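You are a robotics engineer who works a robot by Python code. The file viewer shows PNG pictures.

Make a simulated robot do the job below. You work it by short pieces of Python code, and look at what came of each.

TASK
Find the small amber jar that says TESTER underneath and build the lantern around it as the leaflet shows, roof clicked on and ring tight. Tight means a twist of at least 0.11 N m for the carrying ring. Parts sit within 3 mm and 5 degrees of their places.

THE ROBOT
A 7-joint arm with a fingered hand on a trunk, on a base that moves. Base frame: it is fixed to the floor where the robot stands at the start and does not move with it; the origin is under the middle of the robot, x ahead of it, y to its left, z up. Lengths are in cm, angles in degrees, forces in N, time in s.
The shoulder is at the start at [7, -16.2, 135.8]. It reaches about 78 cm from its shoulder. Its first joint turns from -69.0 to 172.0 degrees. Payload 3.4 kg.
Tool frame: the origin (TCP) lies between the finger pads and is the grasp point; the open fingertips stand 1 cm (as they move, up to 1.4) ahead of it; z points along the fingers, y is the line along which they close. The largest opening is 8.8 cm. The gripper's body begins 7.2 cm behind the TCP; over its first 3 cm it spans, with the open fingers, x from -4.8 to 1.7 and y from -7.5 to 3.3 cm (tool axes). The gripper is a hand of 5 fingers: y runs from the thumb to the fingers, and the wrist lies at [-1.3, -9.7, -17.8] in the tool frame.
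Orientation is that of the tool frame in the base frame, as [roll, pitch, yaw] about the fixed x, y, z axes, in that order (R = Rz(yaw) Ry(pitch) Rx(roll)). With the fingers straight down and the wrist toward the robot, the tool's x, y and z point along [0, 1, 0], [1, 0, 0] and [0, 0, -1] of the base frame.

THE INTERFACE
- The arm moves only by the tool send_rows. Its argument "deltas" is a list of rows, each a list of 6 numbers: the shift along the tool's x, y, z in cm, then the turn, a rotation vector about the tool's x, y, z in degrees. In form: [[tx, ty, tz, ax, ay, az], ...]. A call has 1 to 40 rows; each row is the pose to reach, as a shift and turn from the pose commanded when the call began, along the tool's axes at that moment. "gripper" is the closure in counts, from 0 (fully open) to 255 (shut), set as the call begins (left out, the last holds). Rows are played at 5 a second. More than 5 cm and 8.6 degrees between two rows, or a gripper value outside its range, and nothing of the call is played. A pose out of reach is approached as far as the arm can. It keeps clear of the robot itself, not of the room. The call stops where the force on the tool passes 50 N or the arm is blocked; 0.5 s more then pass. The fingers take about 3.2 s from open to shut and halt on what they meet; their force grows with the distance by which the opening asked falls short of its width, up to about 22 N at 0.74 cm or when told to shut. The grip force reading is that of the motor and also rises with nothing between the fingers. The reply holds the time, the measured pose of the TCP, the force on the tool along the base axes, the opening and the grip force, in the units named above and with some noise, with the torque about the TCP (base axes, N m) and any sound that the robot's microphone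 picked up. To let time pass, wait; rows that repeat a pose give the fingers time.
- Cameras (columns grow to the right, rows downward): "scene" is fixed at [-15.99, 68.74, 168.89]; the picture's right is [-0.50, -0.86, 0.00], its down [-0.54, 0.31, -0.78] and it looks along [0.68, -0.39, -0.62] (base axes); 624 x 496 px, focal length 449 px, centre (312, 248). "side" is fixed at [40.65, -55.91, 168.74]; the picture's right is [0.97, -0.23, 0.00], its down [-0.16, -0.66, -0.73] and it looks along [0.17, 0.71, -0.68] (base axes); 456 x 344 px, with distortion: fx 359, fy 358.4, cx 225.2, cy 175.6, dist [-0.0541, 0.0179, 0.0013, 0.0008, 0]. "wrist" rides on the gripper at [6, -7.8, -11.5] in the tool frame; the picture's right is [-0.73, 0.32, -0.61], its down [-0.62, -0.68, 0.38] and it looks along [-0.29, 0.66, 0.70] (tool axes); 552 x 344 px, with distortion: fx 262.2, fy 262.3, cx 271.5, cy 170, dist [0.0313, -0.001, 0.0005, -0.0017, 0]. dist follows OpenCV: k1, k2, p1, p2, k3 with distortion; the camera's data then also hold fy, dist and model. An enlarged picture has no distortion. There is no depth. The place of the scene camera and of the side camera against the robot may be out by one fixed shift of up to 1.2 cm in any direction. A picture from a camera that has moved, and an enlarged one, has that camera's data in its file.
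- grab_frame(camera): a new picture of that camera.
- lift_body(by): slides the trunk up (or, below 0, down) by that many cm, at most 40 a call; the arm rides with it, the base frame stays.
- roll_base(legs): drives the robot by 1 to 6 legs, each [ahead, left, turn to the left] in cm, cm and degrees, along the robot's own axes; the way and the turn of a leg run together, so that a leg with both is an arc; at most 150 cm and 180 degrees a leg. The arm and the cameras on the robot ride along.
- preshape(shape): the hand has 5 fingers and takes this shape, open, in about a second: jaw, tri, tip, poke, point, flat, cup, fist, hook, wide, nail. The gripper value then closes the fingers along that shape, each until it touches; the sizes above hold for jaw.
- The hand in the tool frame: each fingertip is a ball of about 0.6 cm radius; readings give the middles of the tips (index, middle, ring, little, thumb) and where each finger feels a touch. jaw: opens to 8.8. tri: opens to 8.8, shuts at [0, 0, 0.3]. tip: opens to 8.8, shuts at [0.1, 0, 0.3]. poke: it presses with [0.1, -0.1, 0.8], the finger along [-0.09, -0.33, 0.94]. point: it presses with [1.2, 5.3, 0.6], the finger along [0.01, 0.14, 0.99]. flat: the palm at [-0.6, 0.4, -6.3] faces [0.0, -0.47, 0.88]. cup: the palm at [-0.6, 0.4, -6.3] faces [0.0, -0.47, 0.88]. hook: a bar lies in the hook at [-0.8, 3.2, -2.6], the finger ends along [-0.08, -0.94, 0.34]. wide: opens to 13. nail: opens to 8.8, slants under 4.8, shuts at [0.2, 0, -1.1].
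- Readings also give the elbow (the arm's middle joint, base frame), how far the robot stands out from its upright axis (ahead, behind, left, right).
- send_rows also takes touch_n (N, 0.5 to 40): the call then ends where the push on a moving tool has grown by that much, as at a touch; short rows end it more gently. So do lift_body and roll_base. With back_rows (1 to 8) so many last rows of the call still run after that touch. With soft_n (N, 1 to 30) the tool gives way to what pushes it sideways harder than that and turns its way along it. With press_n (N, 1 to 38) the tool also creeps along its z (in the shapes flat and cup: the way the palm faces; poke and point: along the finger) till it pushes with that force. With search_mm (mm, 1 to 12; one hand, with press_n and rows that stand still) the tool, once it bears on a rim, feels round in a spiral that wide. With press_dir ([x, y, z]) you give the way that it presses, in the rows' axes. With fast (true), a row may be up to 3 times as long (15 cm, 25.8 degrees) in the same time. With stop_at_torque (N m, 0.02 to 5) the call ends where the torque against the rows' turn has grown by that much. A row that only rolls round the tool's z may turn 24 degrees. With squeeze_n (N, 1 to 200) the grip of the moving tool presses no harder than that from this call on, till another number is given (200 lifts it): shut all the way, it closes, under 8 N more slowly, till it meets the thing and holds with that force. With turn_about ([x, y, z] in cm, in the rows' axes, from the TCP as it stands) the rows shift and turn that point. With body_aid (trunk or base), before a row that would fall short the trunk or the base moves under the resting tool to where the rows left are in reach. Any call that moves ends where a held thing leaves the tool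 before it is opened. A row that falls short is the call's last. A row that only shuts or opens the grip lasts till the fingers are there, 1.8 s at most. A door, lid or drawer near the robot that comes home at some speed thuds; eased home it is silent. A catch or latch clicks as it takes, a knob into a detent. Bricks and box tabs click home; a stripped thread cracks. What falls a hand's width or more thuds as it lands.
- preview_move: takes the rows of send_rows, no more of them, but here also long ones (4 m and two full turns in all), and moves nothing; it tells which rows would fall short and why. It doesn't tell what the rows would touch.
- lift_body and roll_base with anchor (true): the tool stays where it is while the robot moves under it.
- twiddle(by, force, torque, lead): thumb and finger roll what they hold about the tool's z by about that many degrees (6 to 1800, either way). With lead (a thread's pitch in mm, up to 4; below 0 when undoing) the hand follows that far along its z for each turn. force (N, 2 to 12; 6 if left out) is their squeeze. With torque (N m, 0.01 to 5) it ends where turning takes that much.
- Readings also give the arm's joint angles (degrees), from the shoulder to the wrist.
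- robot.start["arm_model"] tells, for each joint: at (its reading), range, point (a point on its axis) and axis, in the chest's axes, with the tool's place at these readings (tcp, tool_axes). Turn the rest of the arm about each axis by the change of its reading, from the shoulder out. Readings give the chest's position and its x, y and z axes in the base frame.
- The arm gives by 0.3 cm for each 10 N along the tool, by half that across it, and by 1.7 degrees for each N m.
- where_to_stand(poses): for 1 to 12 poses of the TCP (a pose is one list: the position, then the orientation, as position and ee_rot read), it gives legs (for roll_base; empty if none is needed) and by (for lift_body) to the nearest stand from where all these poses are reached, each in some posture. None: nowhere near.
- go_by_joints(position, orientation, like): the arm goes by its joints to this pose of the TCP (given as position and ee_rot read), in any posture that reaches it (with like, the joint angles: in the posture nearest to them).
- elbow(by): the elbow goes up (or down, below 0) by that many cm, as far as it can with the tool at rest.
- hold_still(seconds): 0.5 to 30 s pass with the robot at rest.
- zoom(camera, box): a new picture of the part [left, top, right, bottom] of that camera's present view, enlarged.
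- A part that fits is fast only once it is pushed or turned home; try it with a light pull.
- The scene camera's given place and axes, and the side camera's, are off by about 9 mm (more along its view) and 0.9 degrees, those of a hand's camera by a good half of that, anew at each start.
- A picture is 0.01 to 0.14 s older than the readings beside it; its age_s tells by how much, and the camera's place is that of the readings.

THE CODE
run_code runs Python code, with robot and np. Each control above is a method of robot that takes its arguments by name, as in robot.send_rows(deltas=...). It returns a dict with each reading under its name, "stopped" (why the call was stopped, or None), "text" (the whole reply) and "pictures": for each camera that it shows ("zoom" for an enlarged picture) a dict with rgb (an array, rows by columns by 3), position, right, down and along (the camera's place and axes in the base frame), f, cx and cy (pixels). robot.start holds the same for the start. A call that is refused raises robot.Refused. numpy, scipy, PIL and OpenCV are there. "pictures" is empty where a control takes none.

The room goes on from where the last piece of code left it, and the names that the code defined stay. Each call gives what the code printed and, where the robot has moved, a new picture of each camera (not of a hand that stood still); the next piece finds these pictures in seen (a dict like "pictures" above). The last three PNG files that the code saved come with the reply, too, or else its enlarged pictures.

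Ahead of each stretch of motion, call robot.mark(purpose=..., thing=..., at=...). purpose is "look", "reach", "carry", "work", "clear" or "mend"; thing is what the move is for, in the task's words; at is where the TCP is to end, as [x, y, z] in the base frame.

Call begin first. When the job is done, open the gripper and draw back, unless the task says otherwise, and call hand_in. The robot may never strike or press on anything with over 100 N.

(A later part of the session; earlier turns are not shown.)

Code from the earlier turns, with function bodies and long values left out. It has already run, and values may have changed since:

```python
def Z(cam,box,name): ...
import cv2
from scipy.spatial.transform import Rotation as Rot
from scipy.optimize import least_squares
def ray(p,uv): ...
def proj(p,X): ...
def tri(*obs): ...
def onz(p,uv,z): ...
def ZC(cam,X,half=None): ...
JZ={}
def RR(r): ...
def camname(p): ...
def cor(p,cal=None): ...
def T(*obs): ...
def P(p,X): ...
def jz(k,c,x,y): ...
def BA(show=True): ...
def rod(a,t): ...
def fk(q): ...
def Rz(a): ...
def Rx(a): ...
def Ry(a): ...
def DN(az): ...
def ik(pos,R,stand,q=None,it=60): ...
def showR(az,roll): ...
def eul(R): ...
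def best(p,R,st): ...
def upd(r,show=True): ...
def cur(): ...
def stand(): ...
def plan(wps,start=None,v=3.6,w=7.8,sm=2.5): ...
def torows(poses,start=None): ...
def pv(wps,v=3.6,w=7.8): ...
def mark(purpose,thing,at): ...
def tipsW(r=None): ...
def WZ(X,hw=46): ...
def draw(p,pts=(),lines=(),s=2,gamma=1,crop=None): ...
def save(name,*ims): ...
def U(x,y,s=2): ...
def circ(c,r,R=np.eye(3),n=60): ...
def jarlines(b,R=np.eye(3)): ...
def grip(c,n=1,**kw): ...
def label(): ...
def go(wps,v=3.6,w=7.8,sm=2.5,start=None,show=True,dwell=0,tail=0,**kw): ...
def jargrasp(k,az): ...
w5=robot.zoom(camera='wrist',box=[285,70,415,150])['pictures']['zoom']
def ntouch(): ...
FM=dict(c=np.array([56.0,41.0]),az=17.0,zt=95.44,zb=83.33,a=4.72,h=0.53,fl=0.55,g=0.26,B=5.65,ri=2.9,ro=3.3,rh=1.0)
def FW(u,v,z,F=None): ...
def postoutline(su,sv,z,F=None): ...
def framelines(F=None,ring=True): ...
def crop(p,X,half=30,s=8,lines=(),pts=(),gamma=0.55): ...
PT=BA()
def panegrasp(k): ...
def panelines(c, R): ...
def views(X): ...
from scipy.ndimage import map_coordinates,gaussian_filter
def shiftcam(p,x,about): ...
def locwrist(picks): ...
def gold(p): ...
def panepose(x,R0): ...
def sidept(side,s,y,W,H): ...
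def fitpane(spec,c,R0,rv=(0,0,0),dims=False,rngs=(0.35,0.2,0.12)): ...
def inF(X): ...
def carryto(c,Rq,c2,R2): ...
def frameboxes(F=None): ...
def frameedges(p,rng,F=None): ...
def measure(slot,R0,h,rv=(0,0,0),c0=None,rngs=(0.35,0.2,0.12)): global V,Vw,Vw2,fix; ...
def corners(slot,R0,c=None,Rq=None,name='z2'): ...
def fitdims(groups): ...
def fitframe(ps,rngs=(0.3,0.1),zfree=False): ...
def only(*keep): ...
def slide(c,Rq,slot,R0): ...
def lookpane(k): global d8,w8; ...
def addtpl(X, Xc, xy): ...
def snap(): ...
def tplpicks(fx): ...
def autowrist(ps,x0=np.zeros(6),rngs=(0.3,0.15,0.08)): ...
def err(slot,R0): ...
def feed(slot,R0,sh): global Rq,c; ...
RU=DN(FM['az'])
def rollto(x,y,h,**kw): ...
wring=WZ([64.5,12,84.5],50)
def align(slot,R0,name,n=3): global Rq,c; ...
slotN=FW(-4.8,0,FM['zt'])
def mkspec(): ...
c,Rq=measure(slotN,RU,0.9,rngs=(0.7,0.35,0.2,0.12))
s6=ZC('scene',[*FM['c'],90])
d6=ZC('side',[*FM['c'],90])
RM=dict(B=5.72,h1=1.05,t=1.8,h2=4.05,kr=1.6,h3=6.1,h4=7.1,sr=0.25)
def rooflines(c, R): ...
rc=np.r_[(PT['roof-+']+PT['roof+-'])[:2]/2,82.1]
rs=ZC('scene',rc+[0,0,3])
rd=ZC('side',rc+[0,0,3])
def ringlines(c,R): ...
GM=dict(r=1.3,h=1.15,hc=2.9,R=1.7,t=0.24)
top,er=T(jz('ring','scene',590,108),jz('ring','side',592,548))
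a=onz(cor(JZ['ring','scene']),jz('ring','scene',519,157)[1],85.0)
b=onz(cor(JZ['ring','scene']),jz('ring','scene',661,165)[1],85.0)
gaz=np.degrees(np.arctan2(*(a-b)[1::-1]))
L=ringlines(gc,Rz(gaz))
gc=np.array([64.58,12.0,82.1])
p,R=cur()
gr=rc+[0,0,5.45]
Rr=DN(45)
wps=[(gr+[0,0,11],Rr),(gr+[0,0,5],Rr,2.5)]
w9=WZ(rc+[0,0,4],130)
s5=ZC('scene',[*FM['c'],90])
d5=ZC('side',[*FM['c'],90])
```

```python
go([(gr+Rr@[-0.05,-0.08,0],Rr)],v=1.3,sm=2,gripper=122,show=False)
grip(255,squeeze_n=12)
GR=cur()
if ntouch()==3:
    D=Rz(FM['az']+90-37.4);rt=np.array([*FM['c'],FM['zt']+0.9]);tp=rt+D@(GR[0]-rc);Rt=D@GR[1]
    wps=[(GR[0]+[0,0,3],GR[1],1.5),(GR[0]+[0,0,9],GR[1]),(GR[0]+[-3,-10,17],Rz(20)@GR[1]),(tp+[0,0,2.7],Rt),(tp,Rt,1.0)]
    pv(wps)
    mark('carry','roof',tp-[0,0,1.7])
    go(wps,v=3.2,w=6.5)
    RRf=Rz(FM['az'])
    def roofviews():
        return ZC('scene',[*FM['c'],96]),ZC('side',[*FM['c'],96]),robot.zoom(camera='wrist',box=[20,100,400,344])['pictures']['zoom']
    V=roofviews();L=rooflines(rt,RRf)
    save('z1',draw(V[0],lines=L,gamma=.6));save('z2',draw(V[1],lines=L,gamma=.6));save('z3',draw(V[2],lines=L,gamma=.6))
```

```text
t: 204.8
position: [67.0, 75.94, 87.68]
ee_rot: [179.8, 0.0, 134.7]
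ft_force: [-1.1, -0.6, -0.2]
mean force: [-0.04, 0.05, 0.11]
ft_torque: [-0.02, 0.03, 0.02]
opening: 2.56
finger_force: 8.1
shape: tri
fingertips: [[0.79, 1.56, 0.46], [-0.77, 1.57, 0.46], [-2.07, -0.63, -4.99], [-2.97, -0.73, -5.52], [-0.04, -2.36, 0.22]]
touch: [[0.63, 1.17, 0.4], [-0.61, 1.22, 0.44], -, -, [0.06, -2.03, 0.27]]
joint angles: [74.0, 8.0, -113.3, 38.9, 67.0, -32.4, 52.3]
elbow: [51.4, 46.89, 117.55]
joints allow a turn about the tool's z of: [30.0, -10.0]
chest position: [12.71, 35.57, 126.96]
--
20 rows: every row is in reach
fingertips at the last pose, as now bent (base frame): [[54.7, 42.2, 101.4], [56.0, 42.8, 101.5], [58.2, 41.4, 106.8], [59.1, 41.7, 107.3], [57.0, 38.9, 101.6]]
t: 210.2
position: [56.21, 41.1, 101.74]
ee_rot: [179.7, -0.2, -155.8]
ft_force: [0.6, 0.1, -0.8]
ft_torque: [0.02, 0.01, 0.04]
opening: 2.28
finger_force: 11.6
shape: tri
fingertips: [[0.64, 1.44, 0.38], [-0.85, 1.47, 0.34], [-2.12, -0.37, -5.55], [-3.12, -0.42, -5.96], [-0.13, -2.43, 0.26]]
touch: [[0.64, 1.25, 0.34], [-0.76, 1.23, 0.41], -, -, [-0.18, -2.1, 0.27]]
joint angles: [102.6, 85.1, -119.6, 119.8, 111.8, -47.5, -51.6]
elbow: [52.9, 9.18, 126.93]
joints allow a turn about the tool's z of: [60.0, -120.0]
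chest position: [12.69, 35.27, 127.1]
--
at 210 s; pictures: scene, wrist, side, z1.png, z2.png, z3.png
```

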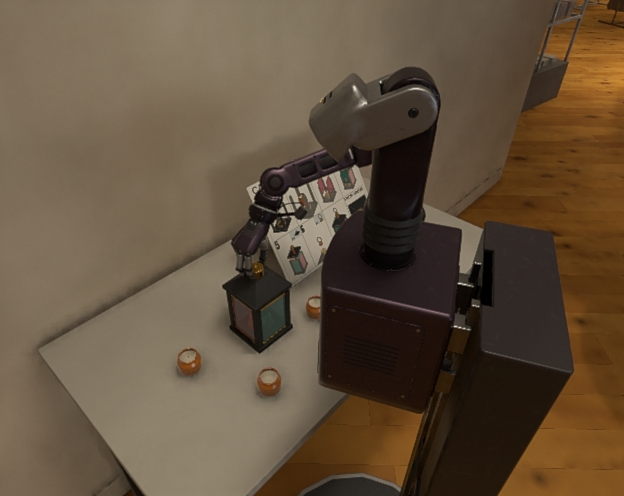

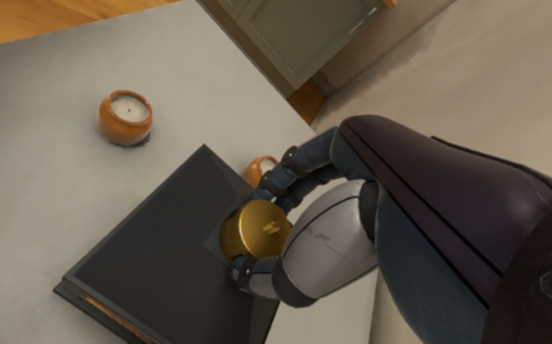

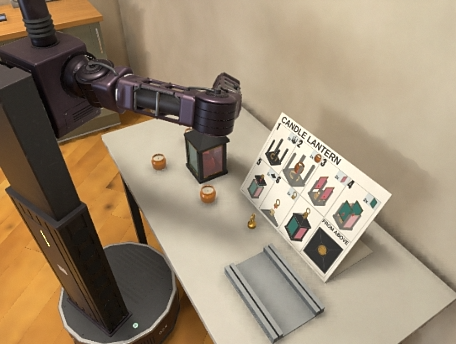

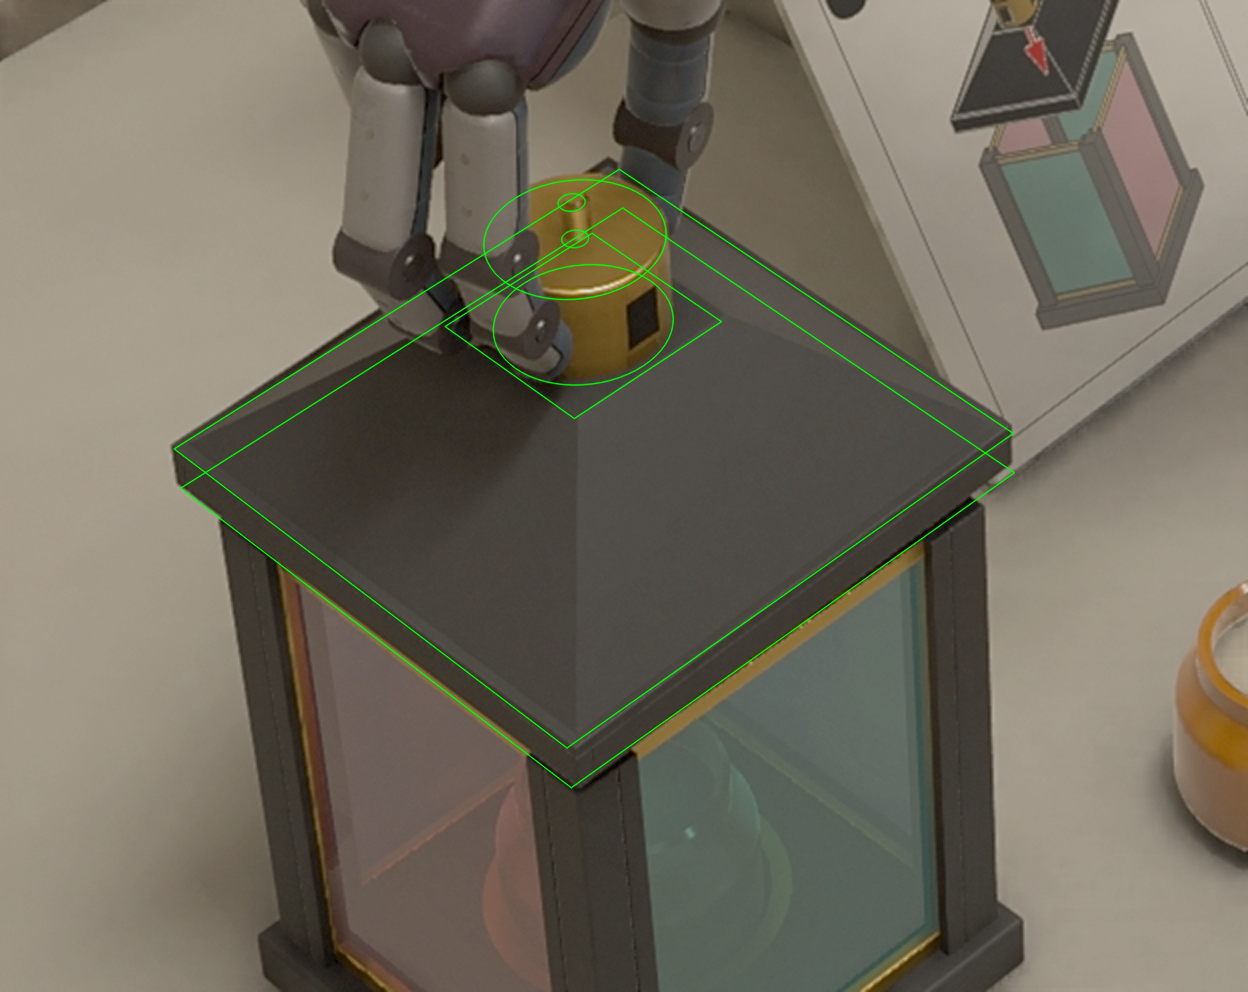

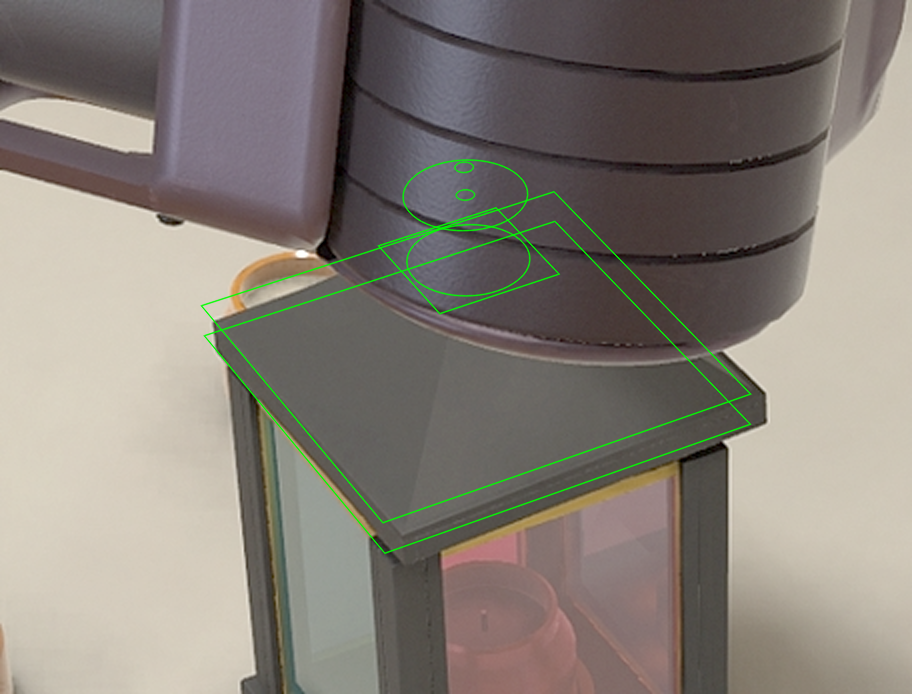

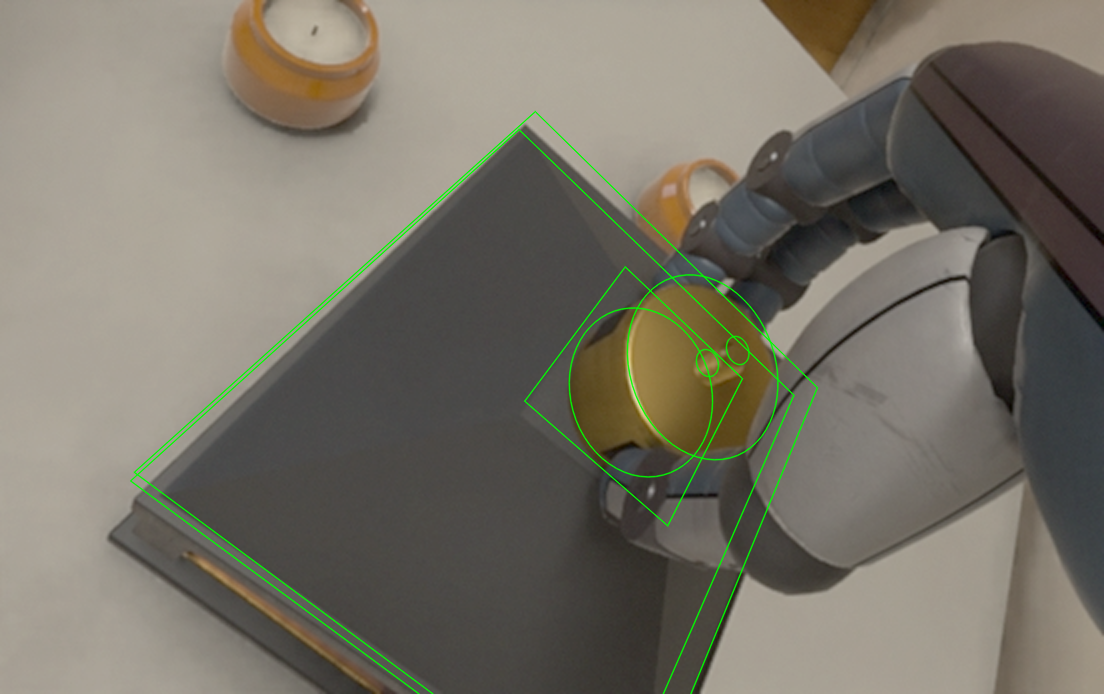

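```python
def RP(k):
    if k=='stud': return np.array([0,0,RM['h4']-0.05])
    return np.array([RM['B']*(1 if k[0]=='+' else -1),RM['B']*(1 if k[1]=='+' else -1),RM['h1'] if k[2]=='t' else 0])
def fitroof(picks,c0):
    def f(x):
        R=RRf@Rot.from_rotvec(x[3:],degrees=True).as_matrix()
        return np.concatenate([P(p,x[:3]+R@RP(k))-U(*uv) for p,d in picks for k,uv in d.items()])
    s=least_squares(f,np.r_[c0,0,0,0]);print('roof',inF(s.x[:3]),s.x[3:],'rms',np.sqrt(np.mean(s.fun**2)))
    return s.x[:3],RRf@Rot.from_rotvec(s.x[3:],degrees=True).as_matrix()
c,Rq=fitroof([(V[0],{'++t':(172,446),'+-t':(610,158),'--t':(1011,427),'-+t':(578,752),'++b':(178,484),'--b':(1011,463),'-+b':(581,790),'stud':(576,195)}),(V[1],{'-+t':(213,322),'--t':(401,535),'+-t':(766,392),'-+b':(216,350),'--b':(404,564),'+-b':(766,421)})],rt)
go([carryto(c,Rq,np.array([*FM['c'],FM['zt']+0.3]),RRf)],v=0.3,w=0.9,sm=1.5)
V=roofviews();L=rooflines(np.array([*FM['c'],FM['zt']+0.3]),RRf)
save('z1',draw(V[0],lines=L[:2],gamma=.6));save('z2',draw(V[1],lines=L[:2],gamma=.6))
```

```text
roof [ 0.31 -0.23  0.7 ] [-0.33 -1.59  1.28] rms 1.1437643246125504
t: 211.3
position: [55.97, 41.28, 101.39]
ee_rot: [179.1, -1.3, -156.7]
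ft_force: [-0.6, 0.4, -1.8]
ft_torque: [0.03, 0.01, -0.01]
opening: 2.36
finger_force: 12.3
shape: tri
fingertips: [[0.64, 1.44, 0.38], [-0.82, 1.51, 0.26], [-2.12, -0.37, -5.55], [-3.12, -0.42, -5.96], [-0.13, -2.43, 0.26]]
touch: [[0.57, 1.25, 0.33], [-0.75, 1.19, 0.32], -, -, [-0.07, -2.04, 0.18]]
joint angles: [101.9, 84.7, -119.8, 119.3, 112.8, -46.5, -51.5]
elbow: [52.95, 9.56, 126.82]
joints allow a turn about the tool's z of: [70.0, -120.0]
chest position: [12.69, 35.27, 127.1]
--
at 211 s; pictures: scene, wrist, side, z1.png, z2.png
```

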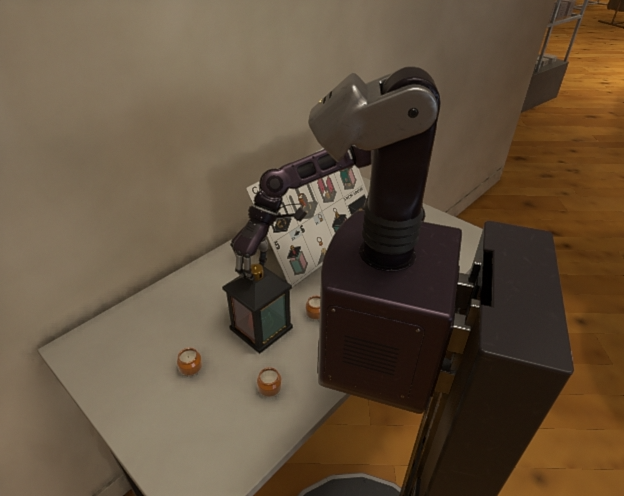

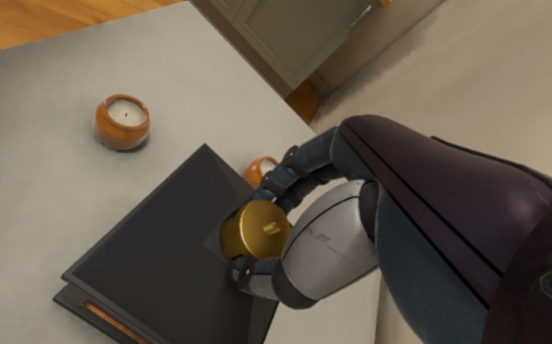

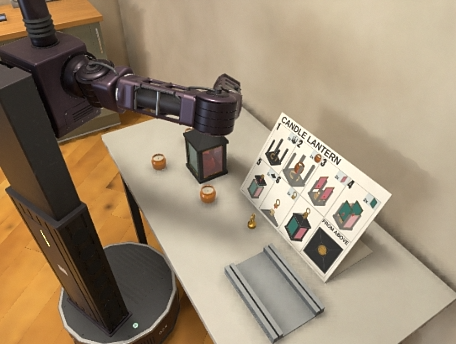

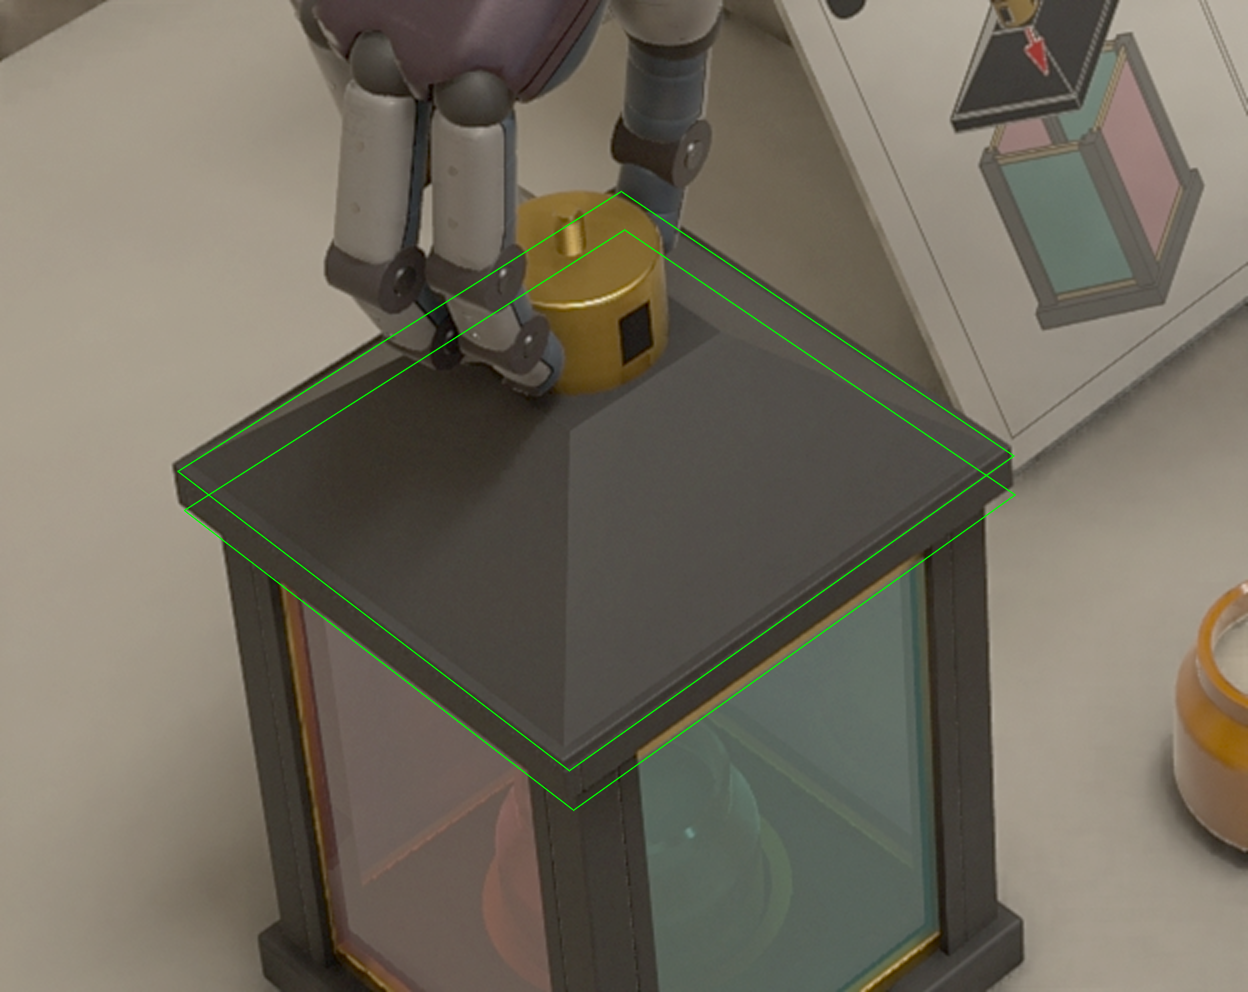

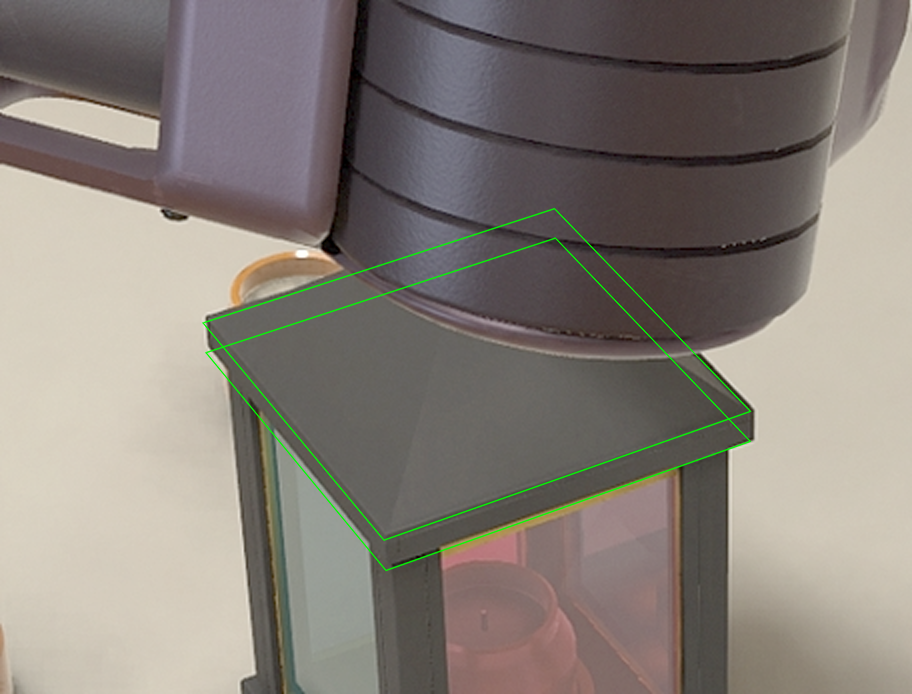

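```python
c,Rq=fitroof([(V[0],{'++t':(173,465),'--t':(1012,447),'-+t':(564,759),'++b':(179,503),'--b':(1013,485),'stud':(567,213)}),(V[1],{'-+t':(207,316),'--t':(387,535),'+-t':(754,409),'-+b':(209,345),'--b':(389,565),'+-b':(753,439)})],rt)
a=carryto(c,Rq,np.array([*FM['c'],FM['zt']+0.2]),RRf)
go([(a[0],a[1],0.15),(a[0]+[0,0,-1.15],a[1],0.16)],sm=0.8,touch_n=3.5);print(a[0])
V=roofviews();L=rooflines(np.array([*FM['c'],FM['zt']+0.2+cur()[0][2]-a[0][2]]),RRf)
save('z1',draw(V[0],lines=L[:2],gamma=.6));save('z2',draw(V[1],lines=L[:2],gamma=.6))
```

```text
roof [ 0.11 -0.02  0.43] [ 0.31  0.68 -0.02] rms 0.6441595028862348
t: 213.9
position: [55.85, 41.24, 100.35]
ee_rot: [179.4, -1.1, -156.8]
ft_force: [1.0, -0.3, 0.1]
ft_torque: [0.0, -0.01, 0.04]
opening: 2.42
finger_force: 12.5
shape: tri
fingertips: [[0.78, 1.5, 0.25], [-0.82, 1.51, 0.26], [-2.12, -0.37, -5.55], [-3.12, -0.42, -5.96], [-0.06, -2.57, 0.2]]
touch: [[0.48, 1.24, 0.36], [-0.7, 1.16, 0.34], -, -, [-0.08, -2.12, 0.18]]
joint angles: [100.2, 84.3, -120.3, 119.4, 111.5, -44.6, -51.6]
elbow: [53.1, 9.31, 126.9]
joints allow a turn about the tool's z of: [70.0, -170.0]
chest position: [12.68, 35.28, 127.1]
stopped in row 10: the force on the tool changed by as much as was asked; the commanded pose now lies on the row's line, as far along as the tool got
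--
[ 55.79  41.28 101.16]
at 214 s; pictures: scene, wrist, side, z1.png, z2.png
```

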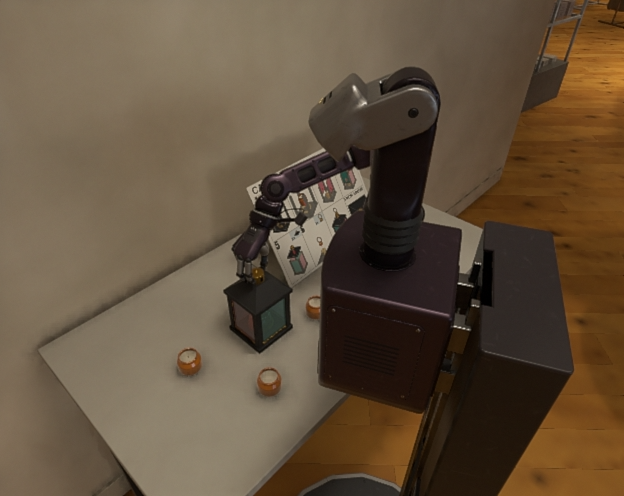

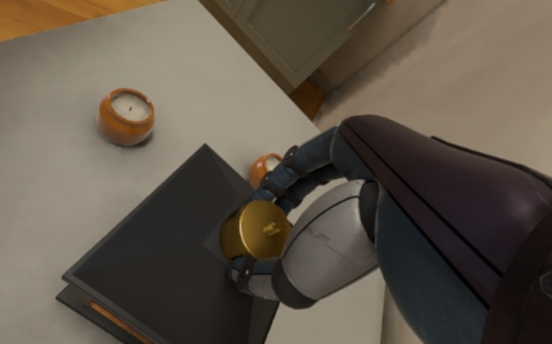

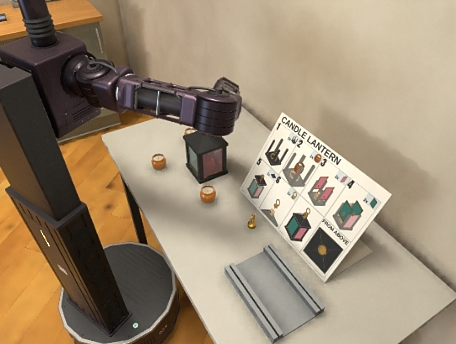

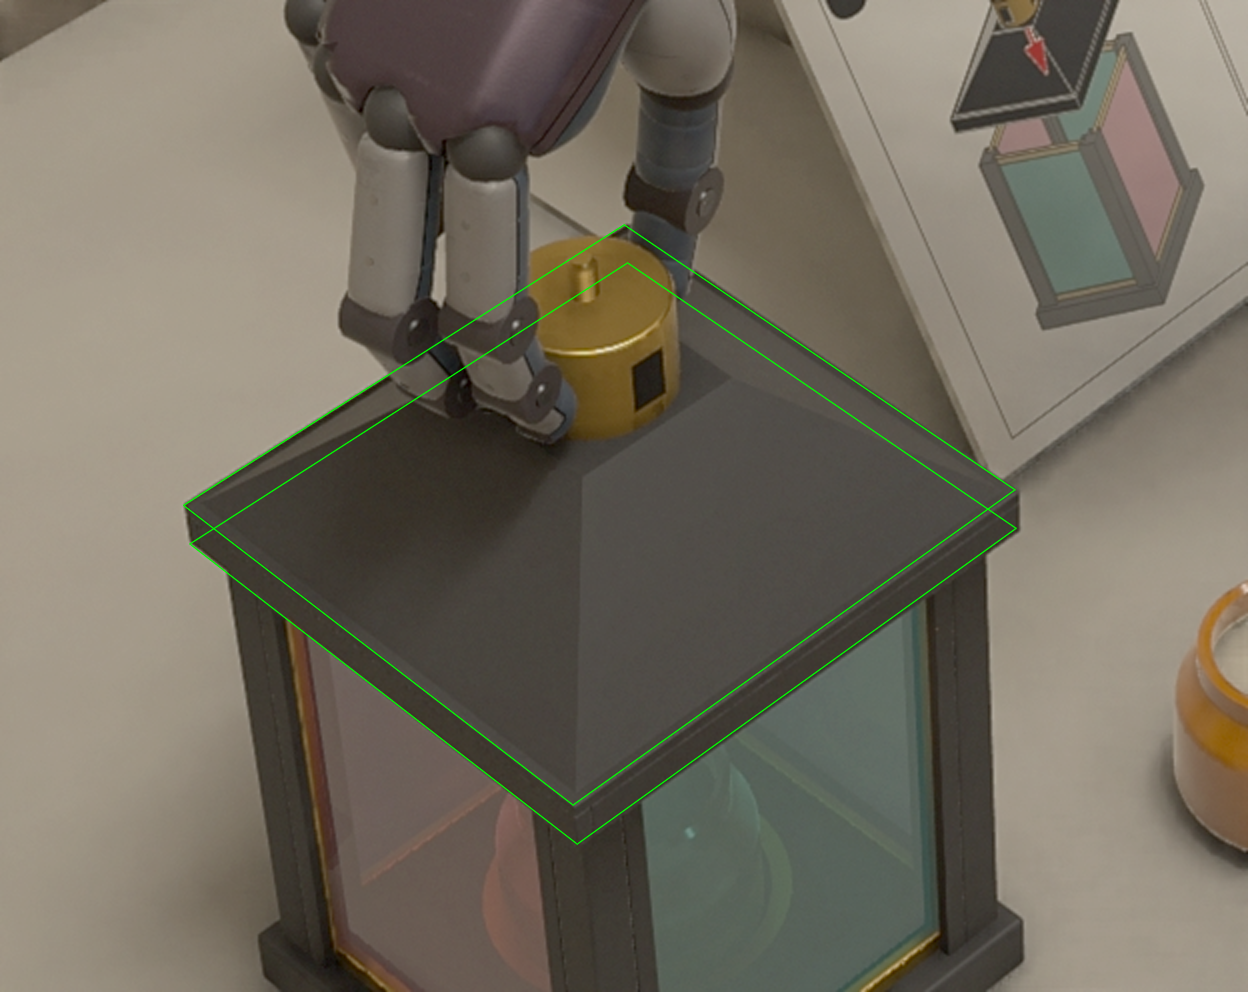

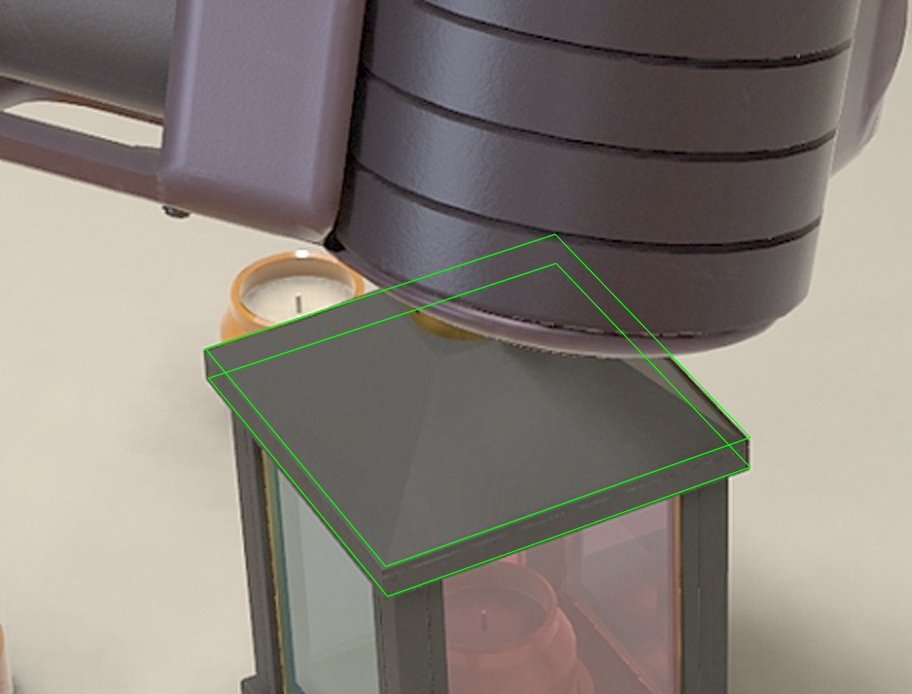

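```python
p,R=cur();dn=[float(a) for a in R.T@[0,0,-1]];V0=V
mark('work','roof: press until it clicks',p+[0,0,-0.3])
upd(robot.send_rows(deltas=[[0]*6]*8,gripper=255,squeeze_n=20,press_n=14,press_dir=dn))
V=roofviews();L=rooflines(np.array([*FM['c'],FM['zt']-0.8]),RRf)
save('z1',draw(V[0],lines=L[:2],gamma=.6));save('z2',draw(V[1],lines=L[:2],gamma=.6))
```

```text
t: 215.7
position: [55.68, 41.22, 100.16]
ee_rot: [179.5, -0.6, -156.9]
ft_force: [3.3, -0.3, 12.9]
mean force: [3.08, -0.62, 10.09]
ft_torque: [-0.11, -0.05, -0.02]
opening: 2.17
finger_force: 20.7
shape: tri
fingertips: [[0.75, 1.39, 0.3], [-0.79, 1.35, 0.34], [-2.12, -0.37, -5.55], [-3.12, -0.42, -5.96], [-0.06, -2.57, 0.2]]
touch: [[0.59, 0.97, 0.24], [-0.74, 1.14, 0.27], -, -, [-0.09, -2.11, 0.26]]
joint angles: [99.7, 84.1, -120.3, 119.4, 111.0, -43.9, -51.4]
elbow: [53.14, 9.58, 126.32]
joints allow a turn about the tool's z of: [70.0, -170.0]
chest position: [12.53, 35.23, 127.01]
heard: snap
--
at 216 s; pictures: scene, wrist, side, z1.png, z2.png
```

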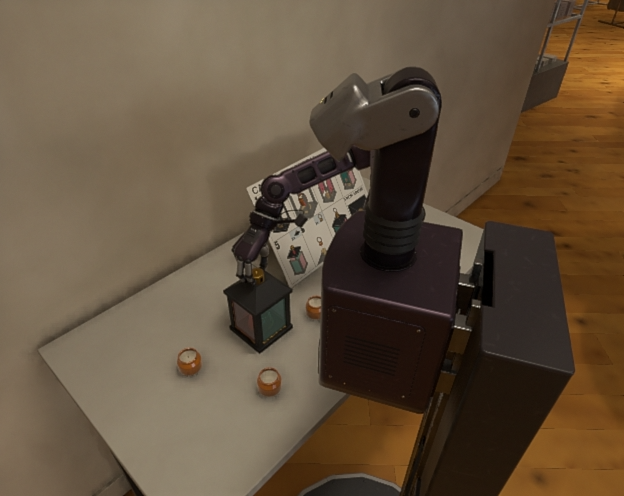

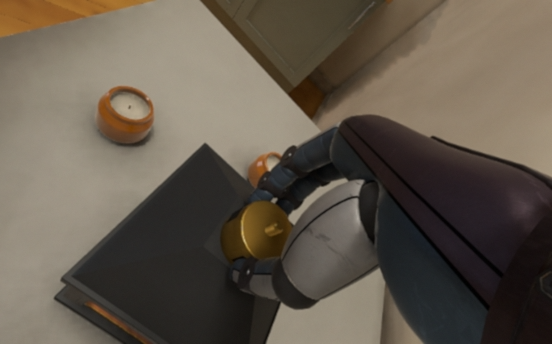

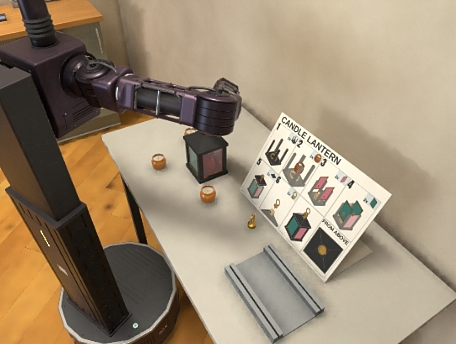

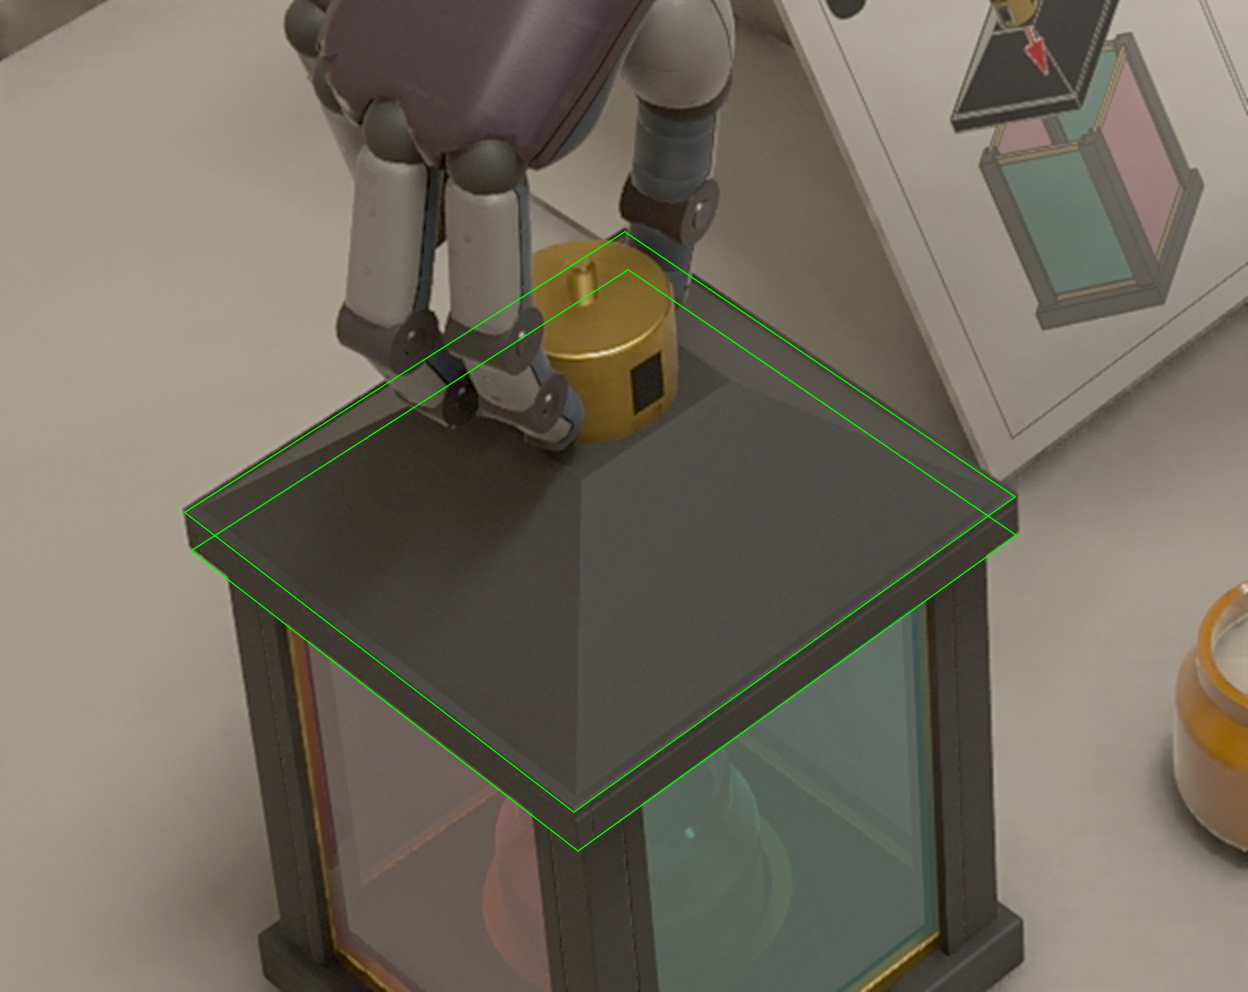

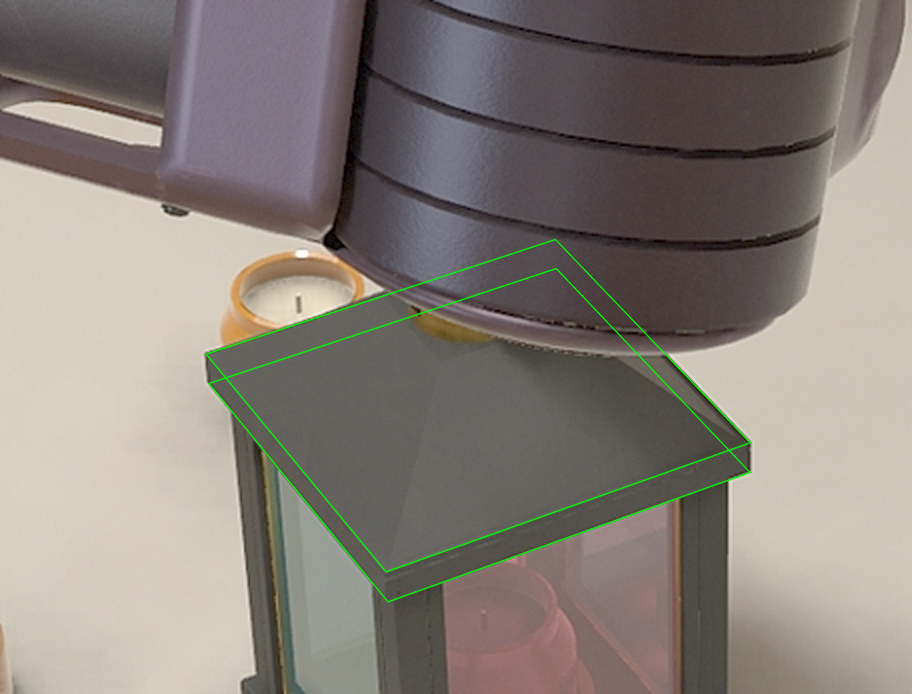

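```python
mark('work','roof: light pull to check',cur()[0]+[0,0,0.2])
upd(robot.send_rows(deltas=[[0]*6]*6,press_n=3.5,press_dir=[-a for a in dn]))
V=roofviews();L=rooflines(np.array([*FM['c'],FM['zt']-0.75]),RRf)
save('z1',draw(V[0],lines=L+framelines(ring=False)[4:],gamma=.6))
```

```text
t: 217.2
position: [55.67, 41.07, 100.91]
ee_rot: [179.3, -1.1, -156.7]
ft_force: [0.3, 0.0, -1.0]
mean force: [1.37, 0.07, -0.56]
ft_torque: [0.01, -0.04, 0.0]
opening: 1.84
finger_force: 20.1
shape: tri
fingertips: [[0.78, 1.44, 0.42], [-0.79, 1.35, 0.34], [-2.12, -0.37, -5.55], [-3.12, -0.42, -5.96], [-0.01, -2.36, 0.34]]
touch: [[0.68, 1.12, 0.35], [-0.57, 1.02, 0.3], -, -, [0.0, -2.11, 0.23]]
joint angles: [100.4, 84.8, -119.2, 120.0, 111.3, -45.7, -50.8]
elbow: [52.81, 9.42, 126.41]
joints allow a turn about the tool's z of: [60.0, -150.0]
chest position: [12.65, 35.38, 127.07]
heard: pop
--
at 217 s; pictures: scene, wrist, side, z1.png
```

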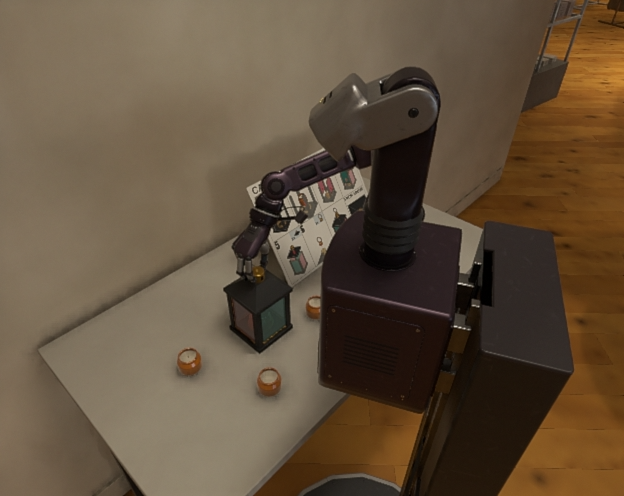

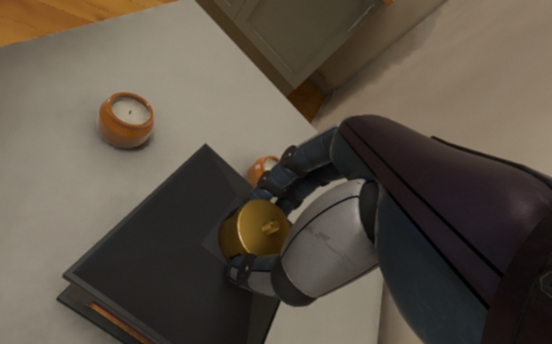

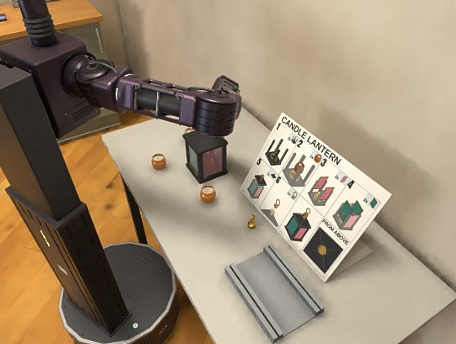

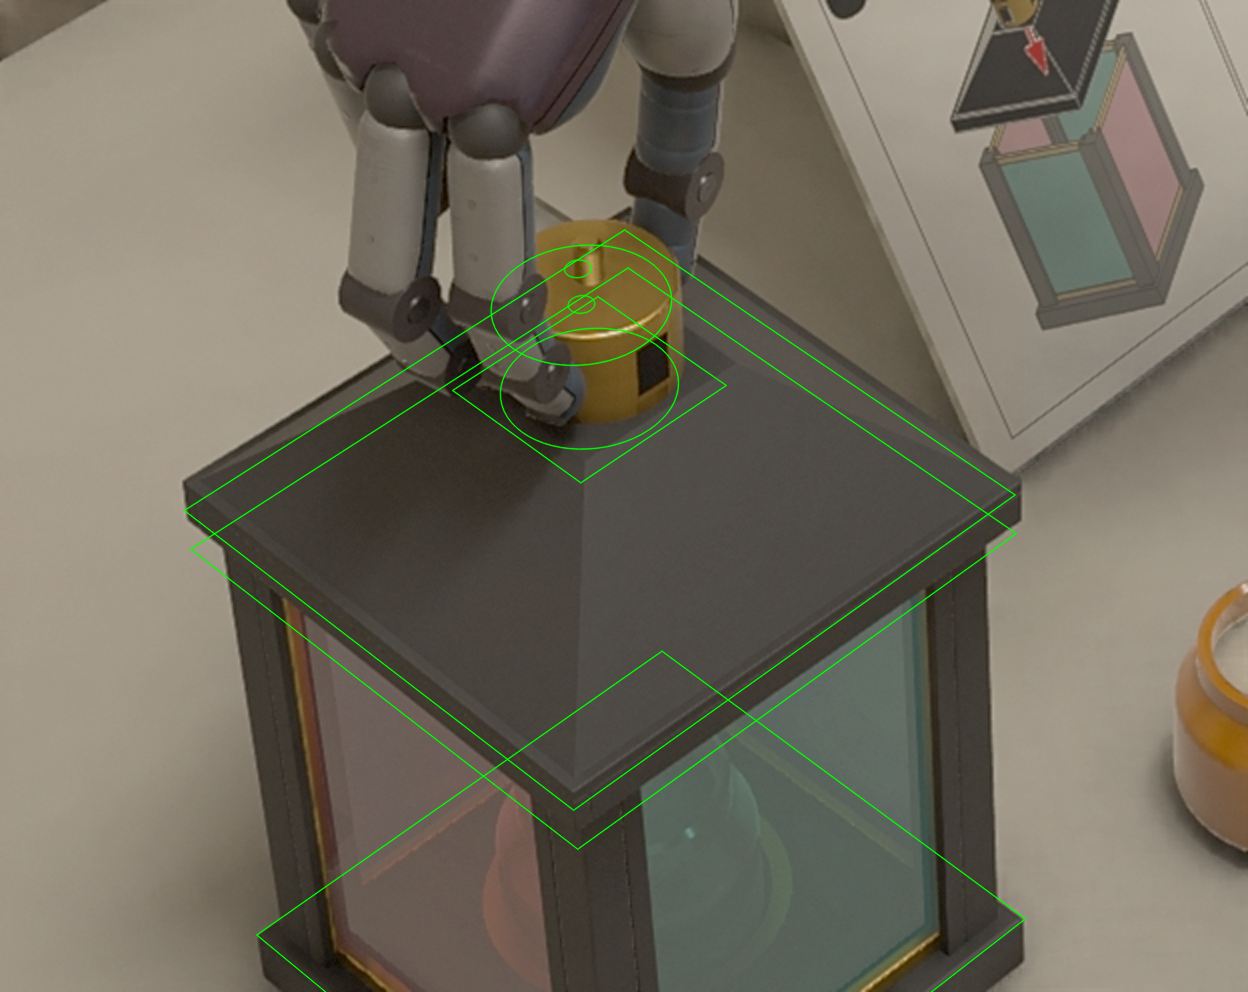

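```python
p,R=cur();mark('mend','roof: lift clear and seat again',p+[0,0,1.8])
go([(p+[0,0,1.8],R)],v=0.5,sm=1.5,squeeze_n=15)
def roofedges(p,c,R,rng):
    q=cor(p);ks=[a+b+t for a in'+-' for b in'+-' for t in'tb'];Xl=np.array([RP(k) for k in ks]);uv=proj(q,c+Xl@R.T)
    hull=cv2.convexHull(uv.astype(np.float32),returnPoints=False)[:,0];g=gaussian_filter(p['rgb'].astype(float).max(2),0.7);M=[];cen=uv.mean(0)
    for i,j in zip(hull,np.roll(hull,1)):
        n_=max(3,int(np.linalg.norm(Xl[i]-Xl[j])/0.5));t=uv[j]-uv[i];t/=np.linalg.norm(t);n=np.array([t[1],-t[0]]);n*=np.sign(n@(uv[i]-cen))
        for s in (np.arange(n_)+.5)/n_:
            X=Xl[i]+s*(Xl[j]-Xl[i]);a=proj(q,c+R@X);sc=q['f']/((c-q['position'])@q['along']);d=np.arange(-rng*sc-1,rng*sc+1,0.2)
            pr_=map_coordinates(g,(a+np.outer(d,n)).T[::-1],order=3,mode='nearest',prefilter=False);gr=np.gradient(pr_,0.2);k=gr.argmax()
            if gr[k]>12 and 0<k<len(d)-1 and pr_[max(k-10,0)]<80: M+=[(X,n,a+d[k]*n,sc)]*(3 if n_==3 else 1)
    return [np.array(z) for z in zip(*M)]
def autoroof(h,rngs=(0.4,0.2,0.1)):
    global V
    V=roofviews();x=np.r_[FM['c'],FM['zt']+h,0,0,0];mk=lambda x:(x[:3],RRf@Rot.from_rotvec(x[3:],degrees=True).as_matrix())
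    for rng in rngs:
        Ms=[roofedges(p,*mk(x),rng) for p in V[:2]]
        f=lambda z:np.concatenate([((P(p,z[:3]+M[0]@mk(z)[1].T)-M[2])*M[1]).sum(1)/M[3]/0.02 for p,M in zip(V,Ms)]+[z[3:]/3])
        s=least_squares(f,x,loss='cauchy',f_scale=max(1.5,rng/0.06));x=s.x
    print('roof',inF(x[:3]),x[3:],len(s.fun),np.median(np.abs(s.fun))*.02)
    L=rooflines(*mk(x));save('z1',draw(V[0],lines=L,gamma=.6)[50:900,130:1070],draw(V[1],lines=L[:2],gamma=.6)[:,170:800]);return mk(x)
c,Rq=autoroof(1.55)
```

```text
t: 218.9
position: [55.55, 41.24, 102.8]
ee_rot: [179.3, -1.1, -156.8]
ft_force: [-0.1, -1.5, -1.0]
ft_torque: [0.01, 0.03, -0.01]
opening: 1.95
finger_force: 15.0
shape: tri
fingertips: [[0.71, 1.5, 0.39], [-0.79, 1.35, 0.34], [-2.12, -0.37, -5.55], [-3.12, -0.42, -5.96], [0.22, -2.38, 0.29]]
touch: [[0.65, 1.27, 0.35], [-0.65, 1.03, 0.28], -, -, [0.07, -2.16, 0.28]]
joint angles: [102.2, 85.8, -116.9, 121.2, 111.6, -49.0, -48.5]
elbow: [52.87, 9.11, 126.72]
joints allow a turn about the tool's z of: [60.0, -110.0]
chest position: [12.66, 35.38, 127.07]
--
roof [-0.22  0.05  1.8 ] [ 0.81 -0.67 -2.98] 121 0.01879910614382994
at 219 s; pictures: scene, wrist, side, z1.png
```

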